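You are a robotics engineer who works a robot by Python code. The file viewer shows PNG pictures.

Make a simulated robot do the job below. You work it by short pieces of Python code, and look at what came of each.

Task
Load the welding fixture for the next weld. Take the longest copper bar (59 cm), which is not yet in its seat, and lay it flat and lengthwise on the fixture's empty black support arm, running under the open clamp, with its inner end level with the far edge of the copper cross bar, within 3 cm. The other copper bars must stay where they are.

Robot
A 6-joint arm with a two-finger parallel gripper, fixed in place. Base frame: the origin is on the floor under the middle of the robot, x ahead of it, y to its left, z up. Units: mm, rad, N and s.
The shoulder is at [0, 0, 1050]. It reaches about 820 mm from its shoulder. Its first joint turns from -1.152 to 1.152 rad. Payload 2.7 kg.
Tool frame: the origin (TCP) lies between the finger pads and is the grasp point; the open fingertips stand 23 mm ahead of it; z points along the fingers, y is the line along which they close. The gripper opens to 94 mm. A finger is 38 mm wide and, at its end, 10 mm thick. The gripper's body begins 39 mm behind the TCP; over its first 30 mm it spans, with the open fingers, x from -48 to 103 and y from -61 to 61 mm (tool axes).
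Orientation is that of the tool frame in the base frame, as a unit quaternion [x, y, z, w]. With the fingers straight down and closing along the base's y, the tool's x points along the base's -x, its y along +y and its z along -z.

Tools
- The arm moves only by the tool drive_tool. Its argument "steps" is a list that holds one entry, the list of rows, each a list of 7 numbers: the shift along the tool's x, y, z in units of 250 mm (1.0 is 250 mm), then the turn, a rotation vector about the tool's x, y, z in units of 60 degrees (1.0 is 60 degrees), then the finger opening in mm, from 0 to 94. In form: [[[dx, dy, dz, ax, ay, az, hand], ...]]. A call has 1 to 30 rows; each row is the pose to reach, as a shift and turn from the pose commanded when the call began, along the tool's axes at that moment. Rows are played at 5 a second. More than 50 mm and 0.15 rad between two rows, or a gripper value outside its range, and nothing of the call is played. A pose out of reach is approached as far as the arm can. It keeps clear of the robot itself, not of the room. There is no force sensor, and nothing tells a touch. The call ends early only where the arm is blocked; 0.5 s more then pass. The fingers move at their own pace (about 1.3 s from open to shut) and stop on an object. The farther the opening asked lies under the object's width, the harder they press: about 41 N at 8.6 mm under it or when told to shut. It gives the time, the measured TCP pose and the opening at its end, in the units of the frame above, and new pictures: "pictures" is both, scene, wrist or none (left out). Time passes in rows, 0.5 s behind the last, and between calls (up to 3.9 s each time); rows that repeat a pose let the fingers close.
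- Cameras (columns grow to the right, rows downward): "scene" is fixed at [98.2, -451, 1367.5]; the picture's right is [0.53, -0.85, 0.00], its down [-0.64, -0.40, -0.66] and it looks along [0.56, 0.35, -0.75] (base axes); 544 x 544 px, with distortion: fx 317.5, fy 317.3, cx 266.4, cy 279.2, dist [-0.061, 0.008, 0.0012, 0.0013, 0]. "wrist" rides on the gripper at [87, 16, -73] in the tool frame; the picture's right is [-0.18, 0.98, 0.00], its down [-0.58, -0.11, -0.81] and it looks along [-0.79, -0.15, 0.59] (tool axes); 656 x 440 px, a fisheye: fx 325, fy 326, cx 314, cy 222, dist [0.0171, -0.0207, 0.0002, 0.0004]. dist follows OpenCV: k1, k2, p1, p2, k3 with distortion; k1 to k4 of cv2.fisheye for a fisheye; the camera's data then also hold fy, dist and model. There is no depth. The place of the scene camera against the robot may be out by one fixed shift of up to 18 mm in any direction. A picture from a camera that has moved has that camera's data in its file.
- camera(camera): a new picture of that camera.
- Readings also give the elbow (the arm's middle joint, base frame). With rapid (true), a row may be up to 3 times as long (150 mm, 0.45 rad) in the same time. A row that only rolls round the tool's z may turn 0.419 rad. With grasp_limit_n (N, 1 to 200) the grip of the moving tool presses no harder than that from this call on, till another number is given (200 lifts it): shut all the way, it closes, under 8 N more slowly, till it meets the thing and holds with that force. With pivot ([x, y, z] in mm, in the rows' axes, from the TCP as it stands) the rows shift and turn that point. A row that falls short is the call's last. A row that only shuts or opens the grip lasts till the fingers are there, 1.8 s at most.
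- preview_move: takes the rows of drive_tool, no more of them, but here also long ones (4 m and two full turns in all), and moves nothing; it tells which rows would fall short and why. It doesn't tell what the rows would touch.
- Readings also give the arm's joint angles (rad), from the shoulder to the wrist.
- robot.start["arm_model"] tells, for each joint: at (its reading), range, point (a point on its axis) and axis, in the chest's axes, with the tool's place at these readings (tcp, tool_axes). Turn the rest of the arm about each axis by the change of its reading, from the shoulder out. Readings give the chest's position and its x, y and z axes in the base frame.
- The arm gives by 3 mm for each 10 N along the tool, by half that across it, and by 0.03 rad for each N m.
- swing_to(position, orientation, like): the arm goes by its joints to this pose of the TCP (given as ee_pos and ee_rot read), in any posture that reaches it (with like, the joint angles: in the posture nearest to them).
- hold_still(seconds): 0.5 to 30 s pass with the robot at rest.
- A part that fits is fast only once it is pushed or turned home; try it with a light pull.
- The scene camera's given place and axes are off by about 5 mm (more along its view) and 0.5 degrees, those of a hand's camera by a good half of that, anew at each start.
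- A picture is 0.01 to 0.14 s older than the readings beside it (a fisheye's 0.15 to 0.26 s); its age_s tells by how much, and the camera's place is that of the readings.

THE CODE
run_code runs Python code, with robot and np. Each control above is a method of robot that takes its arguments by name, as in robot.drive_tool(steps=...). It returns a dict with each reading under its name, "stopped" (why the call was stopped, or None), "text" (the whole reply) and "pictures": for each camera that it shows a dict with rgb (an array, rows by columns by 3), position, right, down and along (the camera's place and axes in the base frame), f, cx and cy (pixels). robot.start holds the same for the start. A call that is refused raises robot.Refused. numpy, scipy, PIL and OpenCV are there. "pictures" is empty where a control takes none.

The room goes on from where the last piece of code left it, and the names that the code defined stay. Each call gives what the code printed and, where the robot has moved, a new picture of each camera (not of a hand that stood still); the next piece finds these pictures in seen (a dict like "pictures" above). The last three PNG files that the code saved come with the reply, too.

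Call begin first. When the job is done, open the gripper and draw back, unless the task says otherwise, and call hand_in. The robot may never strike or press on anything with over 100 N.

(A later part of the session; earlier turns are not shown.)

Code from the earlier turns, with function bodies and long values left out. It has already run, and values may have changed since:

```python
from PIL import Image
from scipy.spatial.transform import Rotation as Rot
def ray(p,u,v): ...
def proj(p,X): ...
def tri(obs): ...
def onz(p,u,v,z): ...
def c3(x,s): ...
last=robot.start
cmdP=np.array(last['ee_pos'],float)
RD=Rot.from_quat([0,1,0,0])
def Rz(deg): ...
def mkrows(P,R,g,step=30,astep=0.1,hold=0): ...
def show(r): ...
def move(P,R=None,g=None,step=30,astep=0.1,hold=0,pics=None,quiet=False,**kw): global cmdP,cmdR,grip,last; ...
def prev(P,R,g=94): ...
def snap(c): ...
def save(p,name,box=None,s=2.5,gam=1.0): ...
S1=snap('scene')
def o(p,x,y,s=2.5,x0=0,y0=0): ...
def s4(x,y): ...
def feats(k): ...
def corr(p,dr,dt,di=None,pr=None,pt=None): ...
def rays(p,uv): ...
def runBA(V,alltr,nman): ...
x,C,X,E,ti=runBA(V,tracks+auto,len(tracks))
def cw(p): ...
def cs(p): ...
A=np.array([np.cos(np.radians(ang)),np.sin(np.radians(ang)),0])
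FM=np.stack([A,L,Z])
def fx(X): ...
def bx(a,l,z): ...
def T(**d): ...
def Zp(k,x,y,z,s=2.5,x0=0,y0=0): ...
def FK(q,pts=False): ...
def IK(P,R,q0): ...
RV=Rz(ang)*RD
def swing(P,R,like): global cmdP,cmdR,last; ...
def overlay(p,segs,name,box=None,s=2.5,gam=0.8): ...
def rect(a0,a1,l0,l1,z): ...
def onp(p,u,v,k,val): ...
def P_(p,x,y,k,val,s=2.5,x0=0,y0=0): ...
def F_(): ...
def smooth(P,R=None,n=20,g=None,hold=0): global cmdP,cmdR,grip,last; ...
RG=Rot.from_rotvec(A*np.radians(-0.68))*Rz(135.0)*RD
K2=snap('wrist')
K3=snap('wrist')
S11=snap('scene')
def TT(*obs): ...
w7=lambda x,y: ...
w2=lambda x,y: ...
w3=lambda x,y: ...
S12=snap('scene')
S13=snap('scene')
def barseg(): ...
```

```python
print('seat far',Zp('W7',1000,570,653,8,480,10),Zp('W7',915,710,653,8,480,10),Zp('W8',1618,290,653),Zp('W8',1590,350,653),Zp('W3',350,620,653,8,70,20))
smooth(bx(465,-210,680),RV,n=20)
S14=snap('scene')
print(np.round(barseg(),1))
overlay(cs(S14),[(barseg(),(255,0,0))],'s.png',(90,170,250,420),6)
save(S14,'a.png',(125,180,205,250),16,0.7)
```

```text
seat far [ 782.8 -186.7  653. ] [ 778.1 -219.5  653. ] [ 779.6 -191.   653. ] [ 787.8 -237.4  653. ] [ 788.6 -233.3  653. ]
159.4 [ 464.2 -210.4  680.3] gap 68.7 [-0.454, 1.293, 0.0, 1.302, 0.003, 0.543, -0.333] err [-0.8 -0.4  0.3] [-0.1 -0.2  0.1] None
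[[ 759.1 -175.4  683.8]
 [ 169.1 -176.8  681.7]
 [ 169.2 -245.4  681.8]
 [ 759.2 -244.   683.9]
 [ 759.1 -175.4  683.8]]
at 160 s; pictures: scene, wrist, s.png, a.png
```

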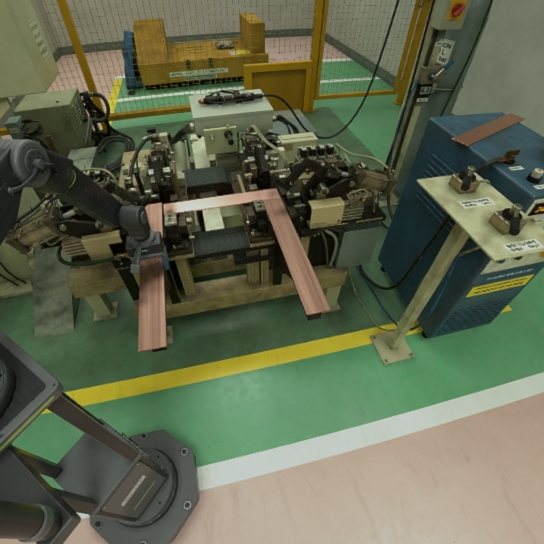

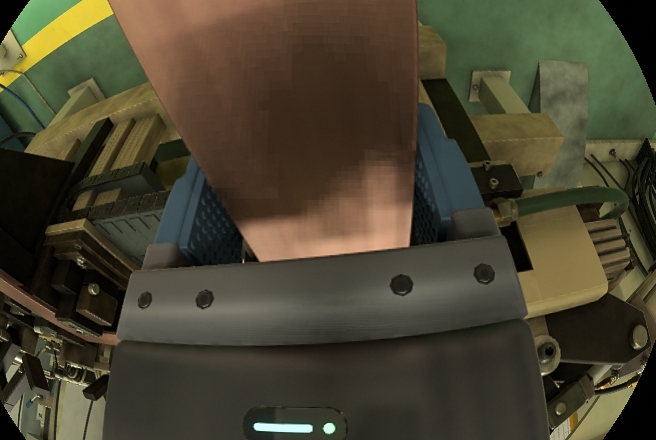

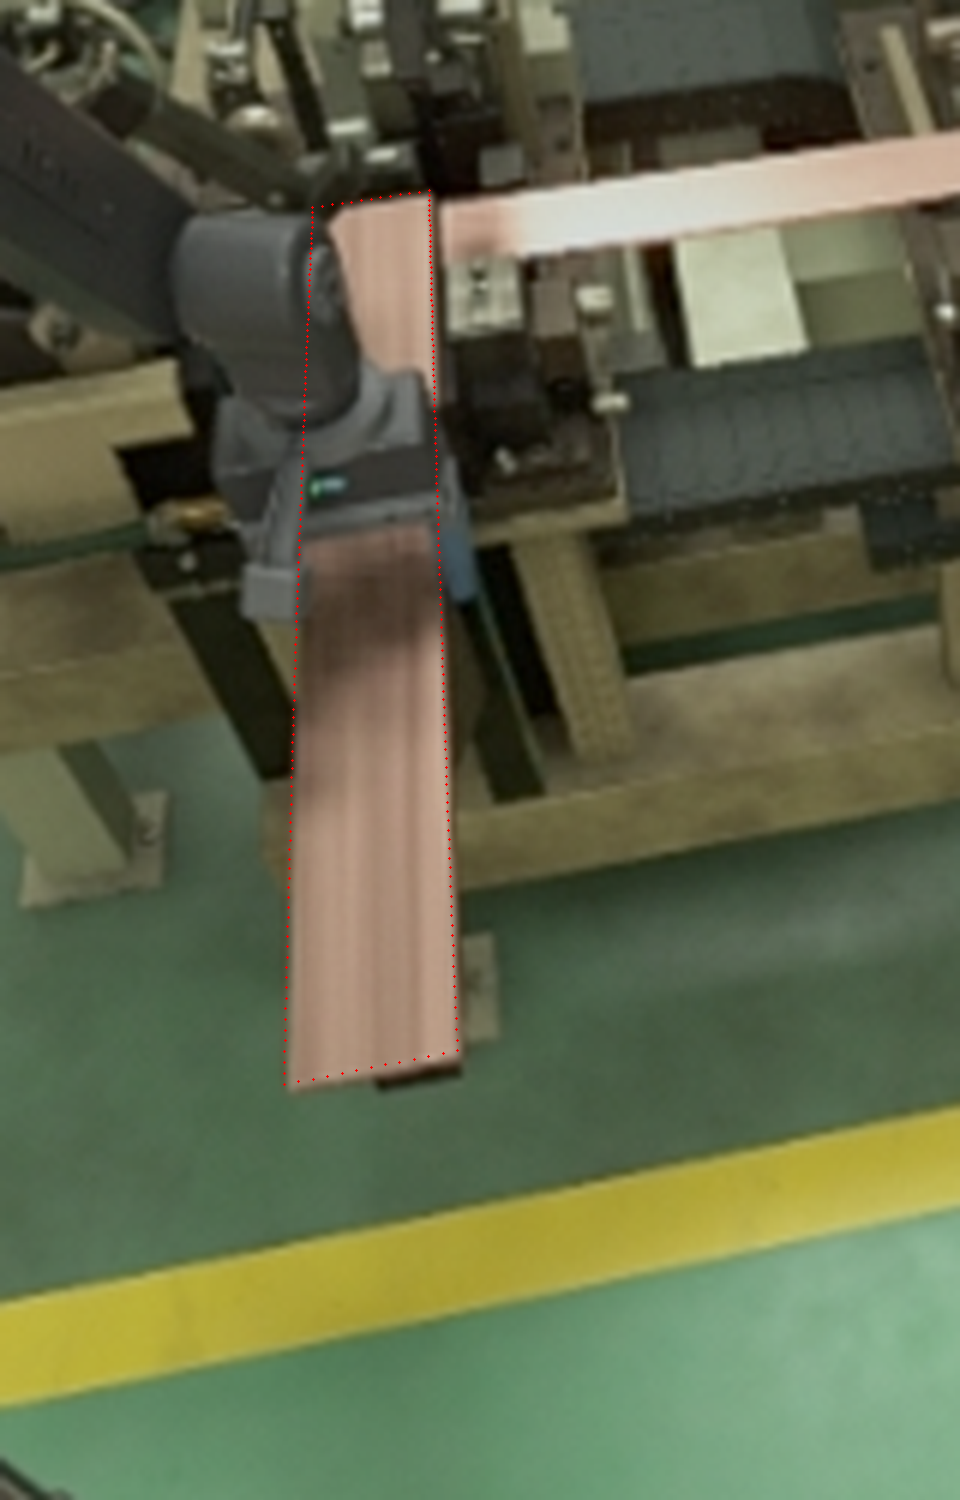

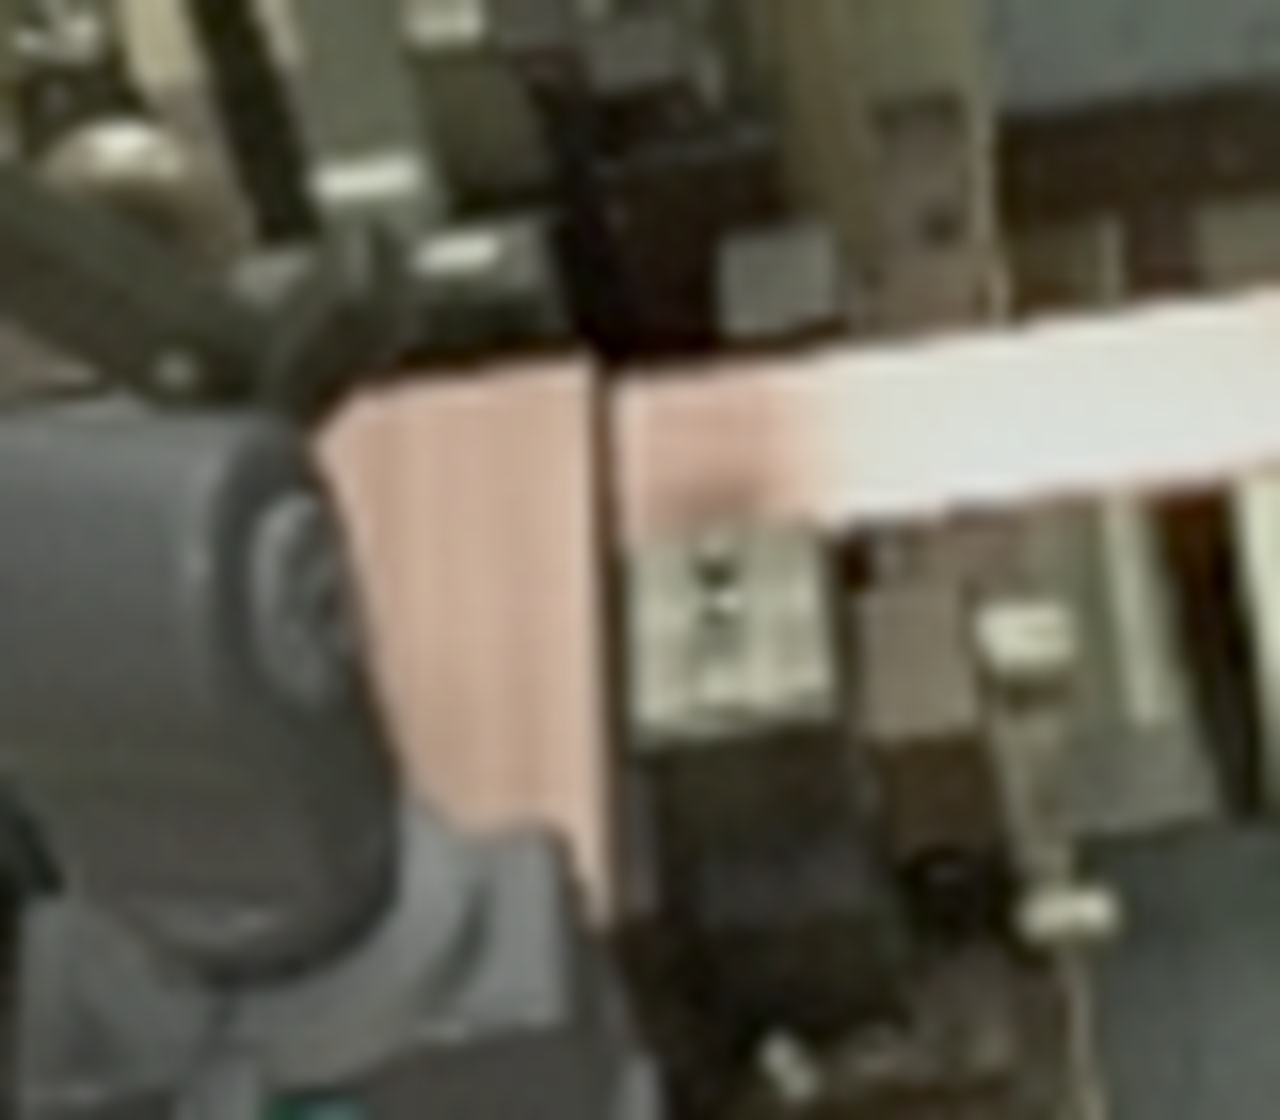

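```python
smooth(bx(481,-208.3,678),RV,n=8)
print(np.round(barseg(),1))
smooth(bx(481,-208.3,664),RV,n=10)
S15=snap('scene')
print(np.round(barseg(),1))
overlay(cs(S15),[(barseg(),(255,0,0))],'s.png',(90,170,250,420),6)
save(S15,'a.png',(125,180,205,250),16,0.7)
```

```text
161.8 [ 481.3 -208.   678.5] gap 68.7 [-0.468, 1.332, 0.0, 1.211, 0.002, 0.595, -0.319] err [0.3 0.3 0.5] [-0.1 -0.2  0.1] None
[[ 776.2 -173.   682. ]
 [ 186.2 -174.3  679.9]
 [ 186.3 -242.9  680. ]
 [ 776.3 -241.6  682.1]
 [ 776.2 -173.   682. ]]
163.9 [ 481.  -208.   664.5] gap 68.7 [-0.468, 1.368, 0.0, 1.182, 0.003, 0.586, -0.319] err [-0.   0.3  0.5] [-0.1 -0.2  0.1] None
[[ 775.9 -173.   668. ]
 [ 185.9 -174.3  665.9]
 [ 186.1 -242.9  666. ]
 [ 776.  -241.6  668.1]
 [ 775.9 -173.   668. ]]
at 164 s; pictures: scene, wrist, s.png, a.png
```

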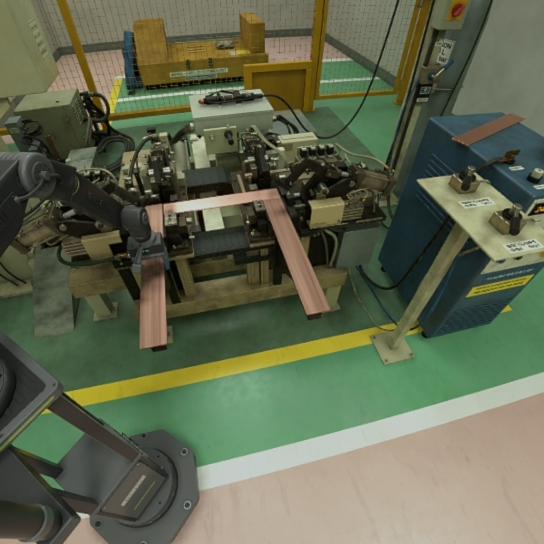

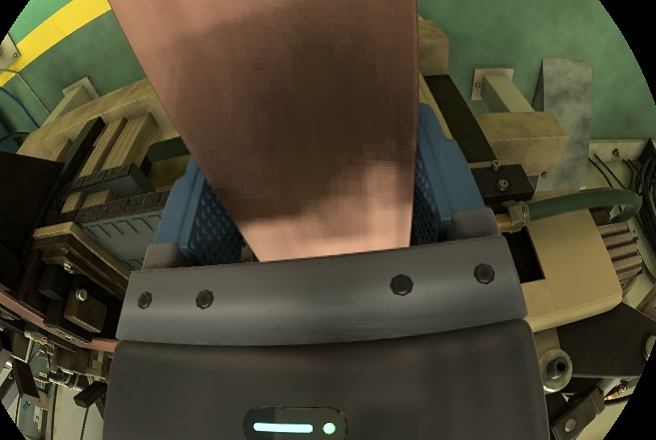

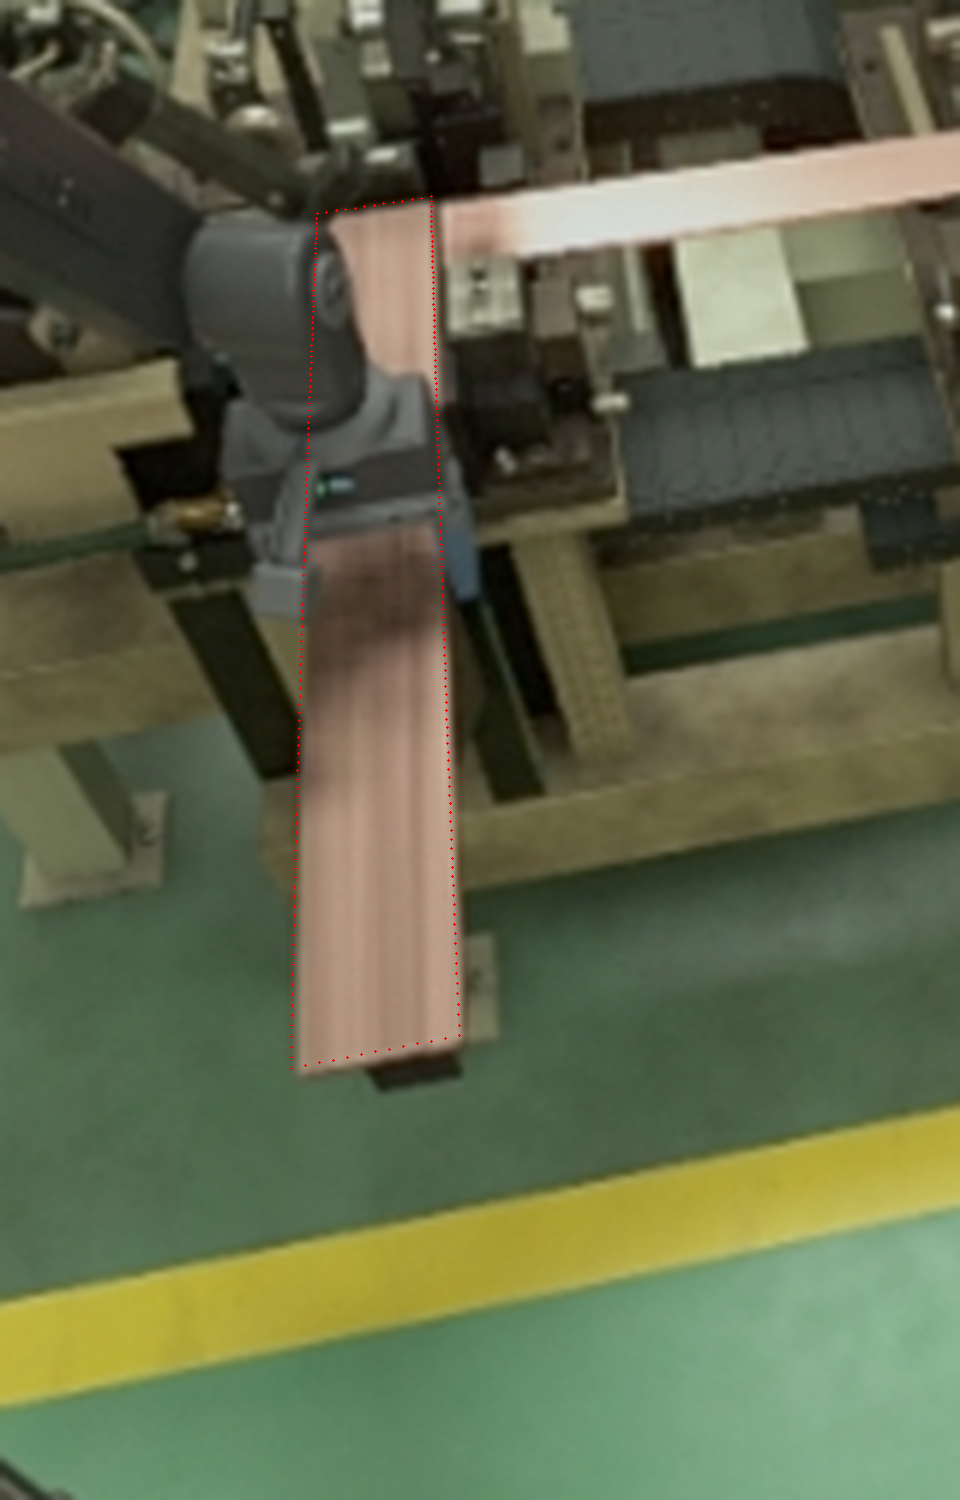

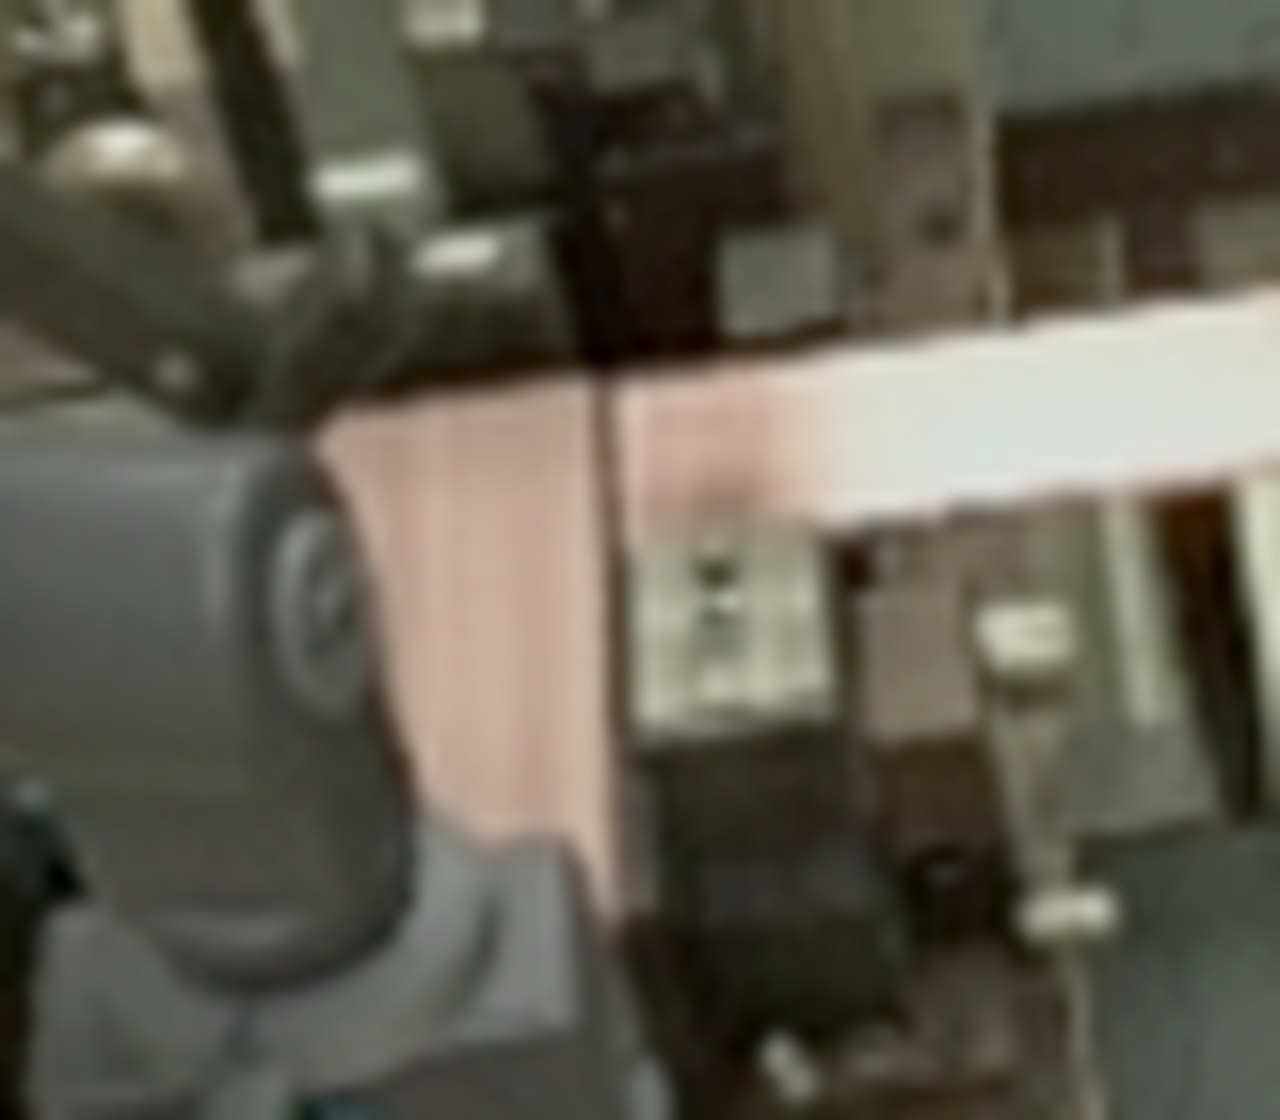

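```python
smooth(bx(482,-208.6,655.5),RV,n=10)
K6=snap('wrist');print(np.round(barseg(),1))
r=move(cmdP,g=76,hold=5)
r=move(cmdP,g=92,hold=3)
K7=snap('wrist');S16=snap('scene')
save(S16,'a.png',(125,180,205,250),16,0.7);save(K7,'b.png')
```

```text
166.7 [ 482.2 -208.3  658. ] gap 68.7 [-0.469, 1.393, 0.0, 1.155, 0.0, 0.593, -0.316] err [0.2 0.3 2.5] [0.  0.  0.1] None
[[ 777.1 -173.4  660.5]
 [ 187.1 -174.7  660.5]
 [ 187.3 -243.3  660.5]
 [ 777.3 -242.   660.5]
 [ 777.1 -173.4  660.5]]
{'t': 169.0, 'ee_pos': [488.1, 192.5, 655.3], 'ee_rot': [-0.383, 0.924, 0.0, 0.0], 'finger_gap': 75.7, 'joint angles': [-0.469, 1.398, 0.0, 1.15, 0.002, 0.592, -0.318], 'stopped': None}
  err [-0.6  0.  -0.2] [0.   0.   0.13]
{'t': 170.4, 'ee_pos': [488.1, 192.5, 655.4], 'ee_rot': [-0.383, 0.924, 0.0, 0.0], 'finger_gap': 91.7, 'joint angles': [-0.469, 1.398, 0.0, 1.15, 0.002, 0.592, -0.318], 'stopped': None}
  err [-0.6  0.  -0.1] [0.   0.   0.13]
at 171 s; pictures: scene, wrist, a.png, b.png
```

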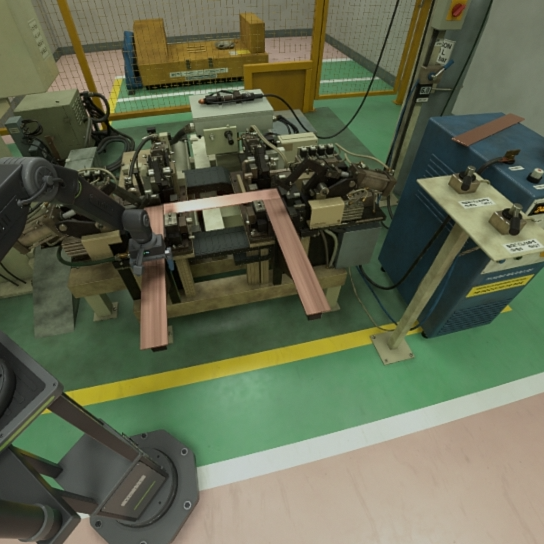

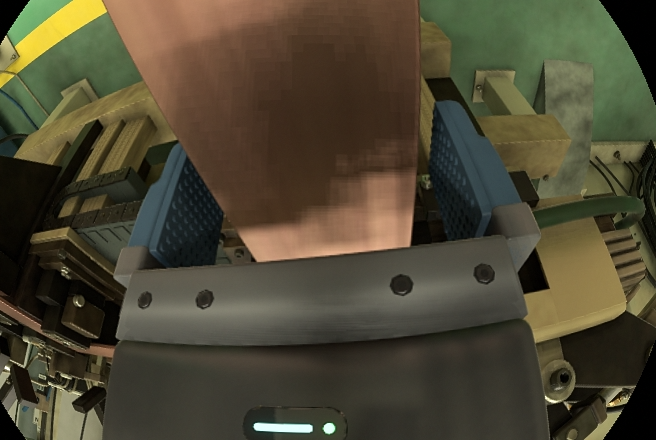

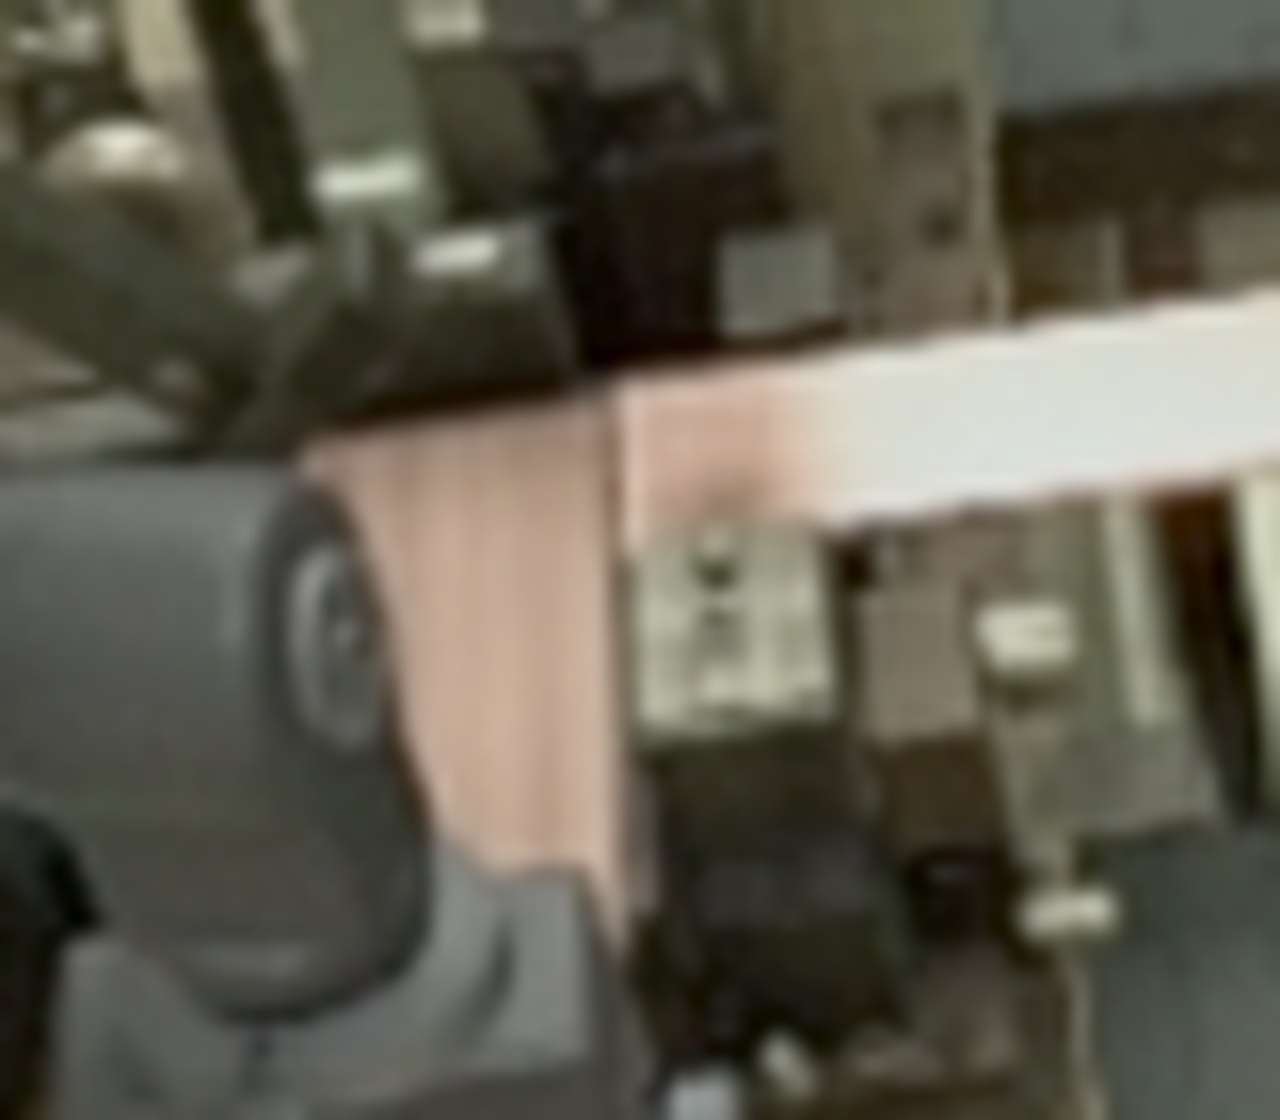

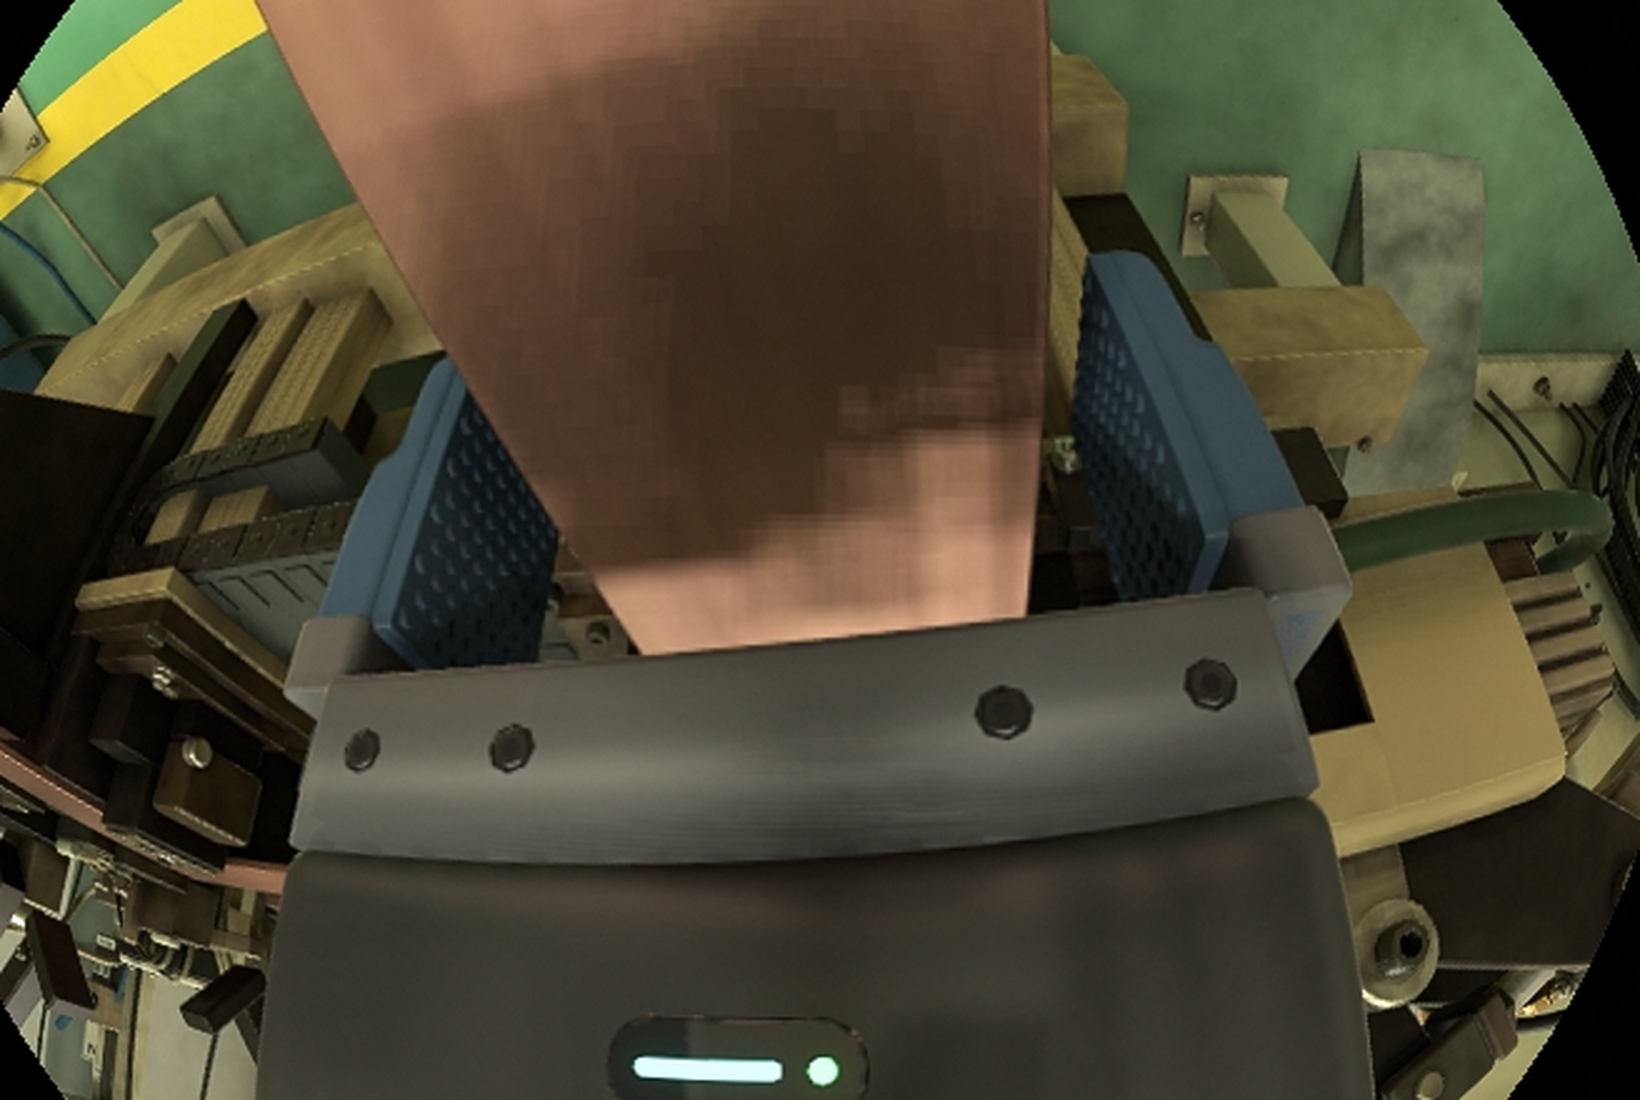

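```python
smooth(bx(482,-208.6,760),RV,n=12)
smooth(bx(480,-215,900),Rz(55)*RD,n=12)
E1=snap('wrist');save(E1,'a.png',(230,120,420,270),8,0.8)
smooth(bx(430,-160,920),Rz(-25)*RD,n=16)
E2=snap('wrist');save(E2,'b.png',None,2.5,0.8)
smooth(bx(300,-200,1100),RV,n=16)
S17=snap('scene');save(S17,'s.png',(90,160,370,380),5.5,0.8)
```

```text
174.1 [ 482.1 -208.4  758.1] gap 91.7 [-0.468, 1.124, 0.0, 1.342, 0.002, 0.675, -0.319] err [ 0.1  0.2 -1.9] [0.  0.  0.1] None
176.8 [ 479.4 -214.1  899.3] gap 91.7 [-0.454, 0.826, 0.0, 1.41, 0.002, 0.904, -0.506] err [-0.6  0.9 -0.7] [-0.  -0.1  0. ] None
180.9 [ 429.2 -161.   917.8] gap 91.7 [-0.532, 0.613, 0.0, 1.731, 0.002, 0.796, 0.967] err [-0.8 -1.  -2.2] [0.1 0.1 0. ] None
185.0 [ 300.6 -199.  1098.6] gap 91.7 [-0.332, 0.073, 0.0, 1.888, 0.002, 1.183, -0.454] err [ 0.6  1.  -1.4] [0.1 0.1 0.1] None
at 186 s; pictures: scene, wrist, a.png, b.png, s.png
```

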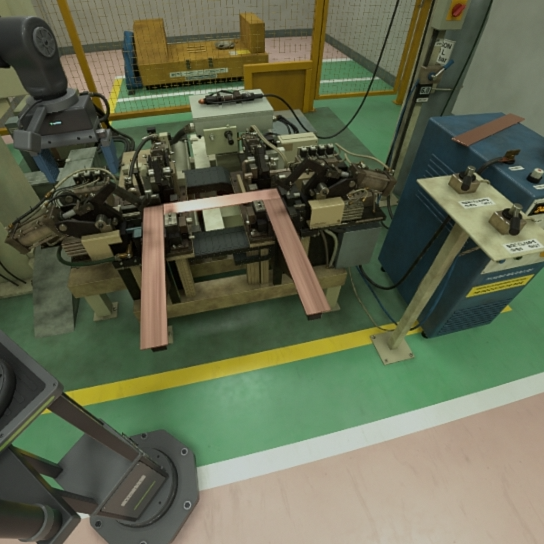

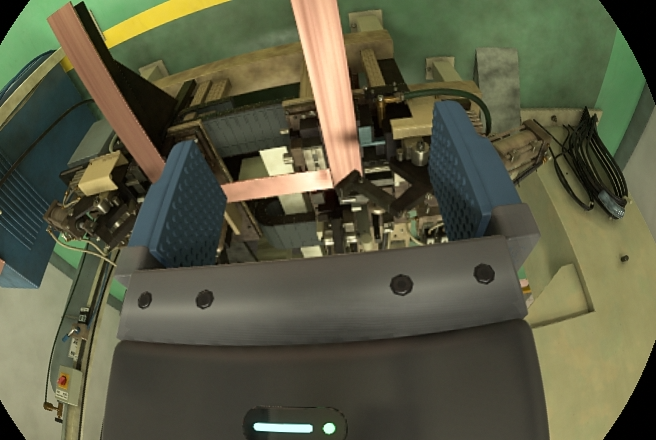

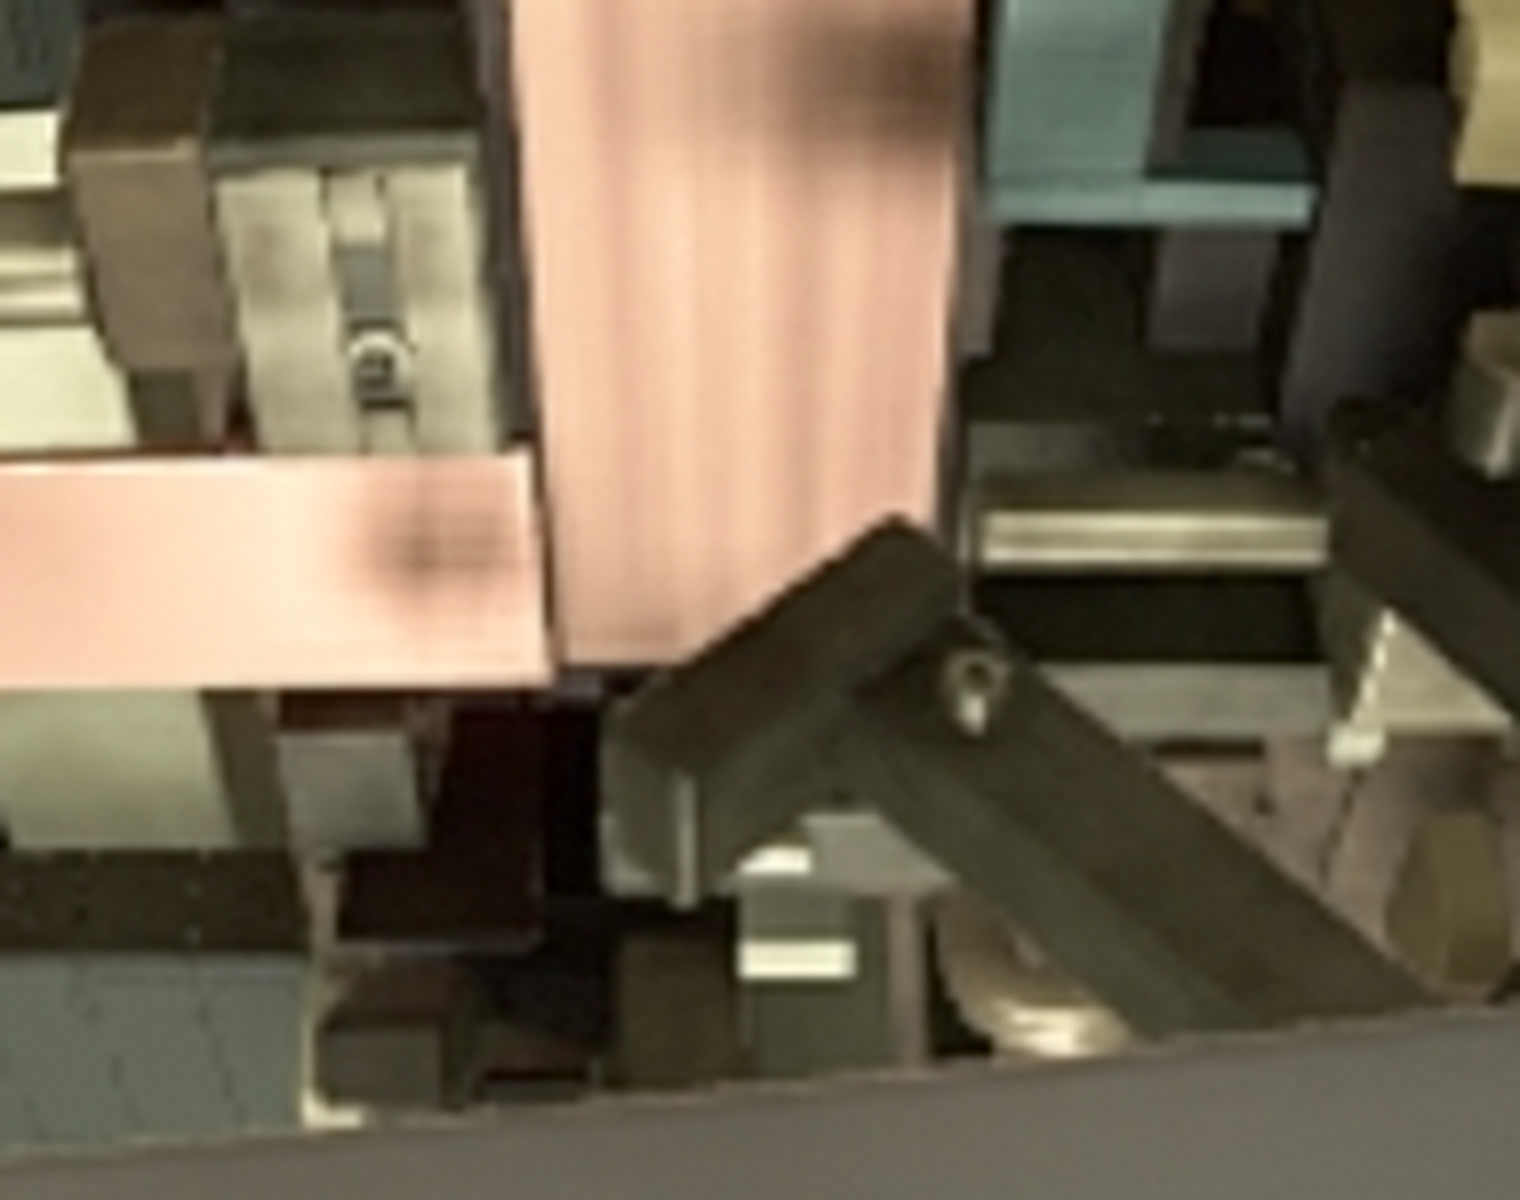

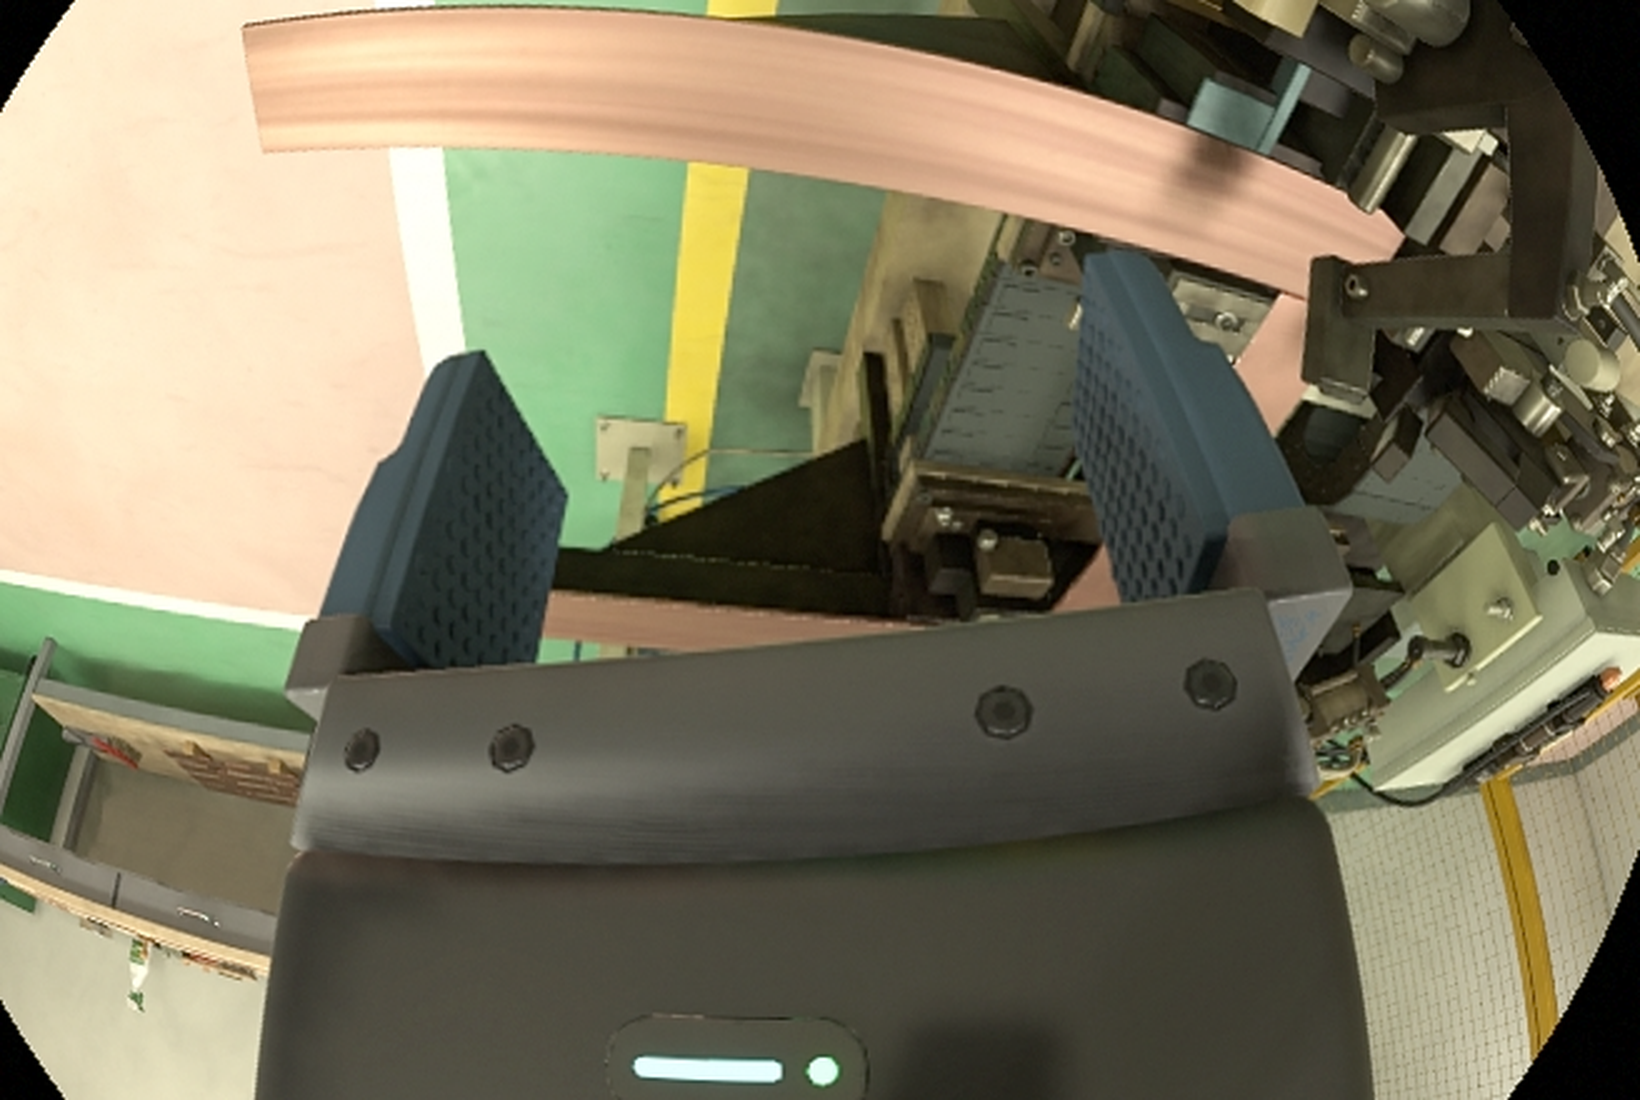

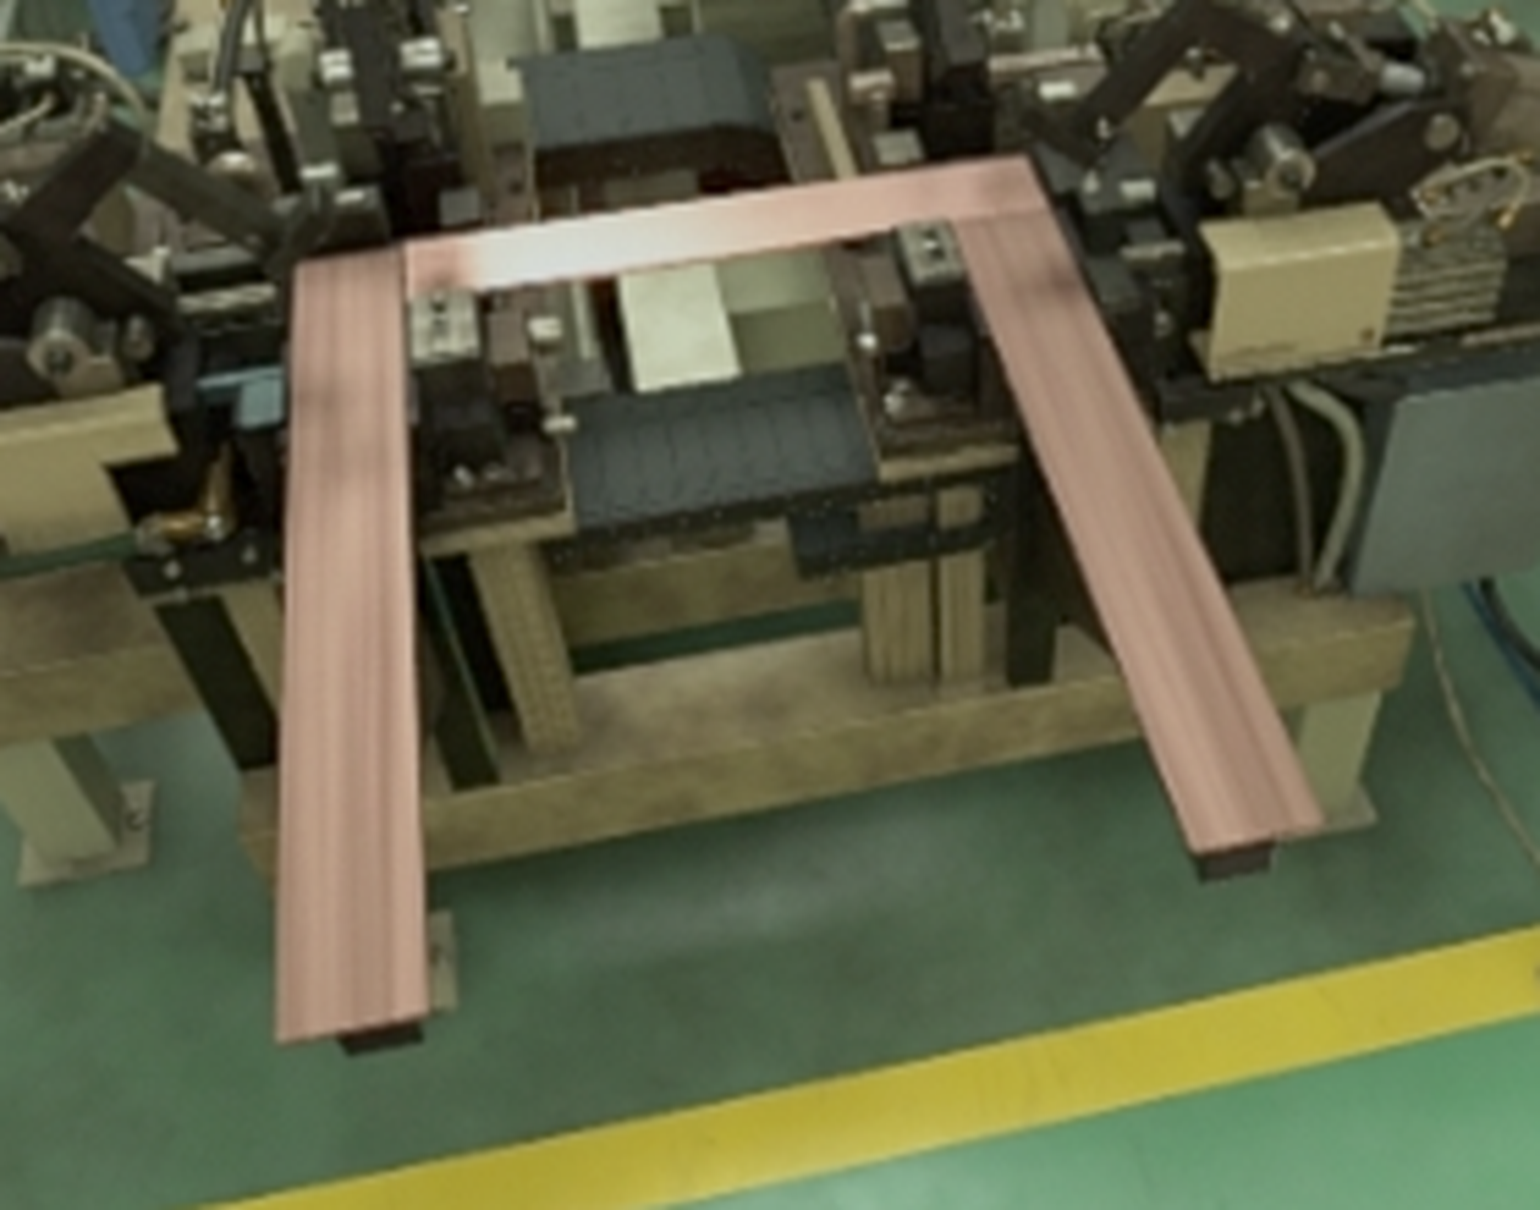

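```python
e1=cw(E1);e2=cw(E2);c=cs(S17)
print('bar inner',P_(e1,563,663,2,659.5,8,230,120),'cross far',P_(e1,553,683,2,659.5,8,230,120),'cross near',P_(e1,529,455,2,659.5,8,230,120))
print('outer L',TT(o(e2,244,27),o(c,276,1043,5.5,90,160)),'outer R',TT(o(e2,264,153),o(c,428,1016,5.5,90,160)))
print('inner R',TT(o(e1,563,663,8,230,120),o(c,400,248,5.5,90,160)))
print('right bar end',P_(c,1193,853,2,660,5.5,90,160),P_(c,1324,823,2,660,5.5,90,160),'cross far right',P_(c,1026,155,2,659.3,5.5,90,160))
d=np.abs(S17['rgb'].astype(int)-S1['rgb'].astype(int)).max(2)
Image.fromarray(np.clip(d*4,0,255).astype(np.uint8)).resize((1088,1088)).save('d.png')
```

```text
bar inner [ 773.1 -242.7  659.5] cross far [ 779.1 -245.   659.5] cross near [ 716.3 -245.8  659.5]
outer L (array([ 186.5, -176.8,  656.2]), [1.2, 1.2]) outer R (array([ 185.5, -245. ,  656.3]), [1.5, 1.5])
inner R (array([ 774.2, -242.8,  658.6]), [0.0, 0.0])
right bar end [ 189.3 -608.4  660. ] [ 191.5 -676.5  660. ] cross far right [ 781.9 -677.7  659.3]
at 186 s; pictures: d.png
```

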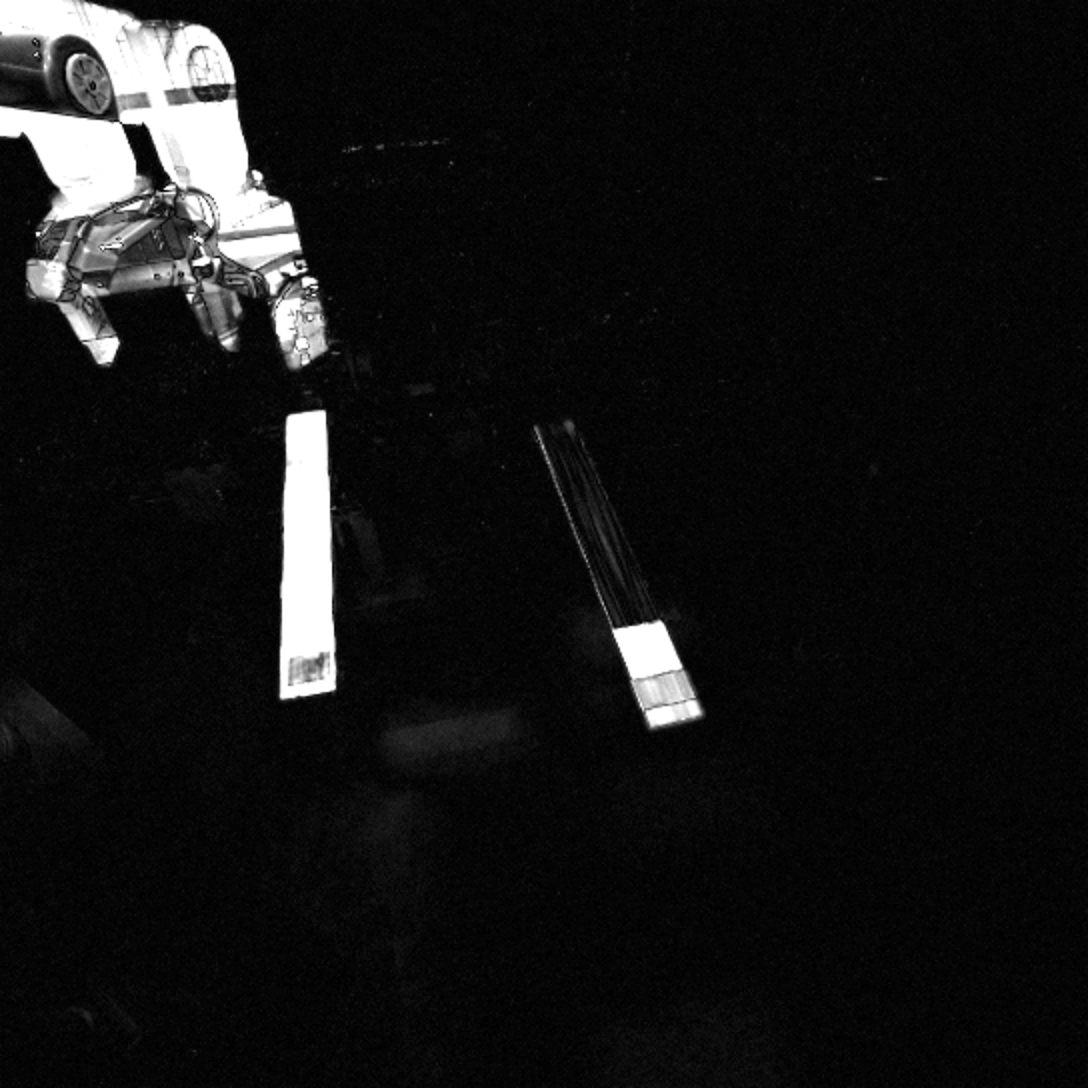

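Request:
hand_in()

```text
Handed in.
```

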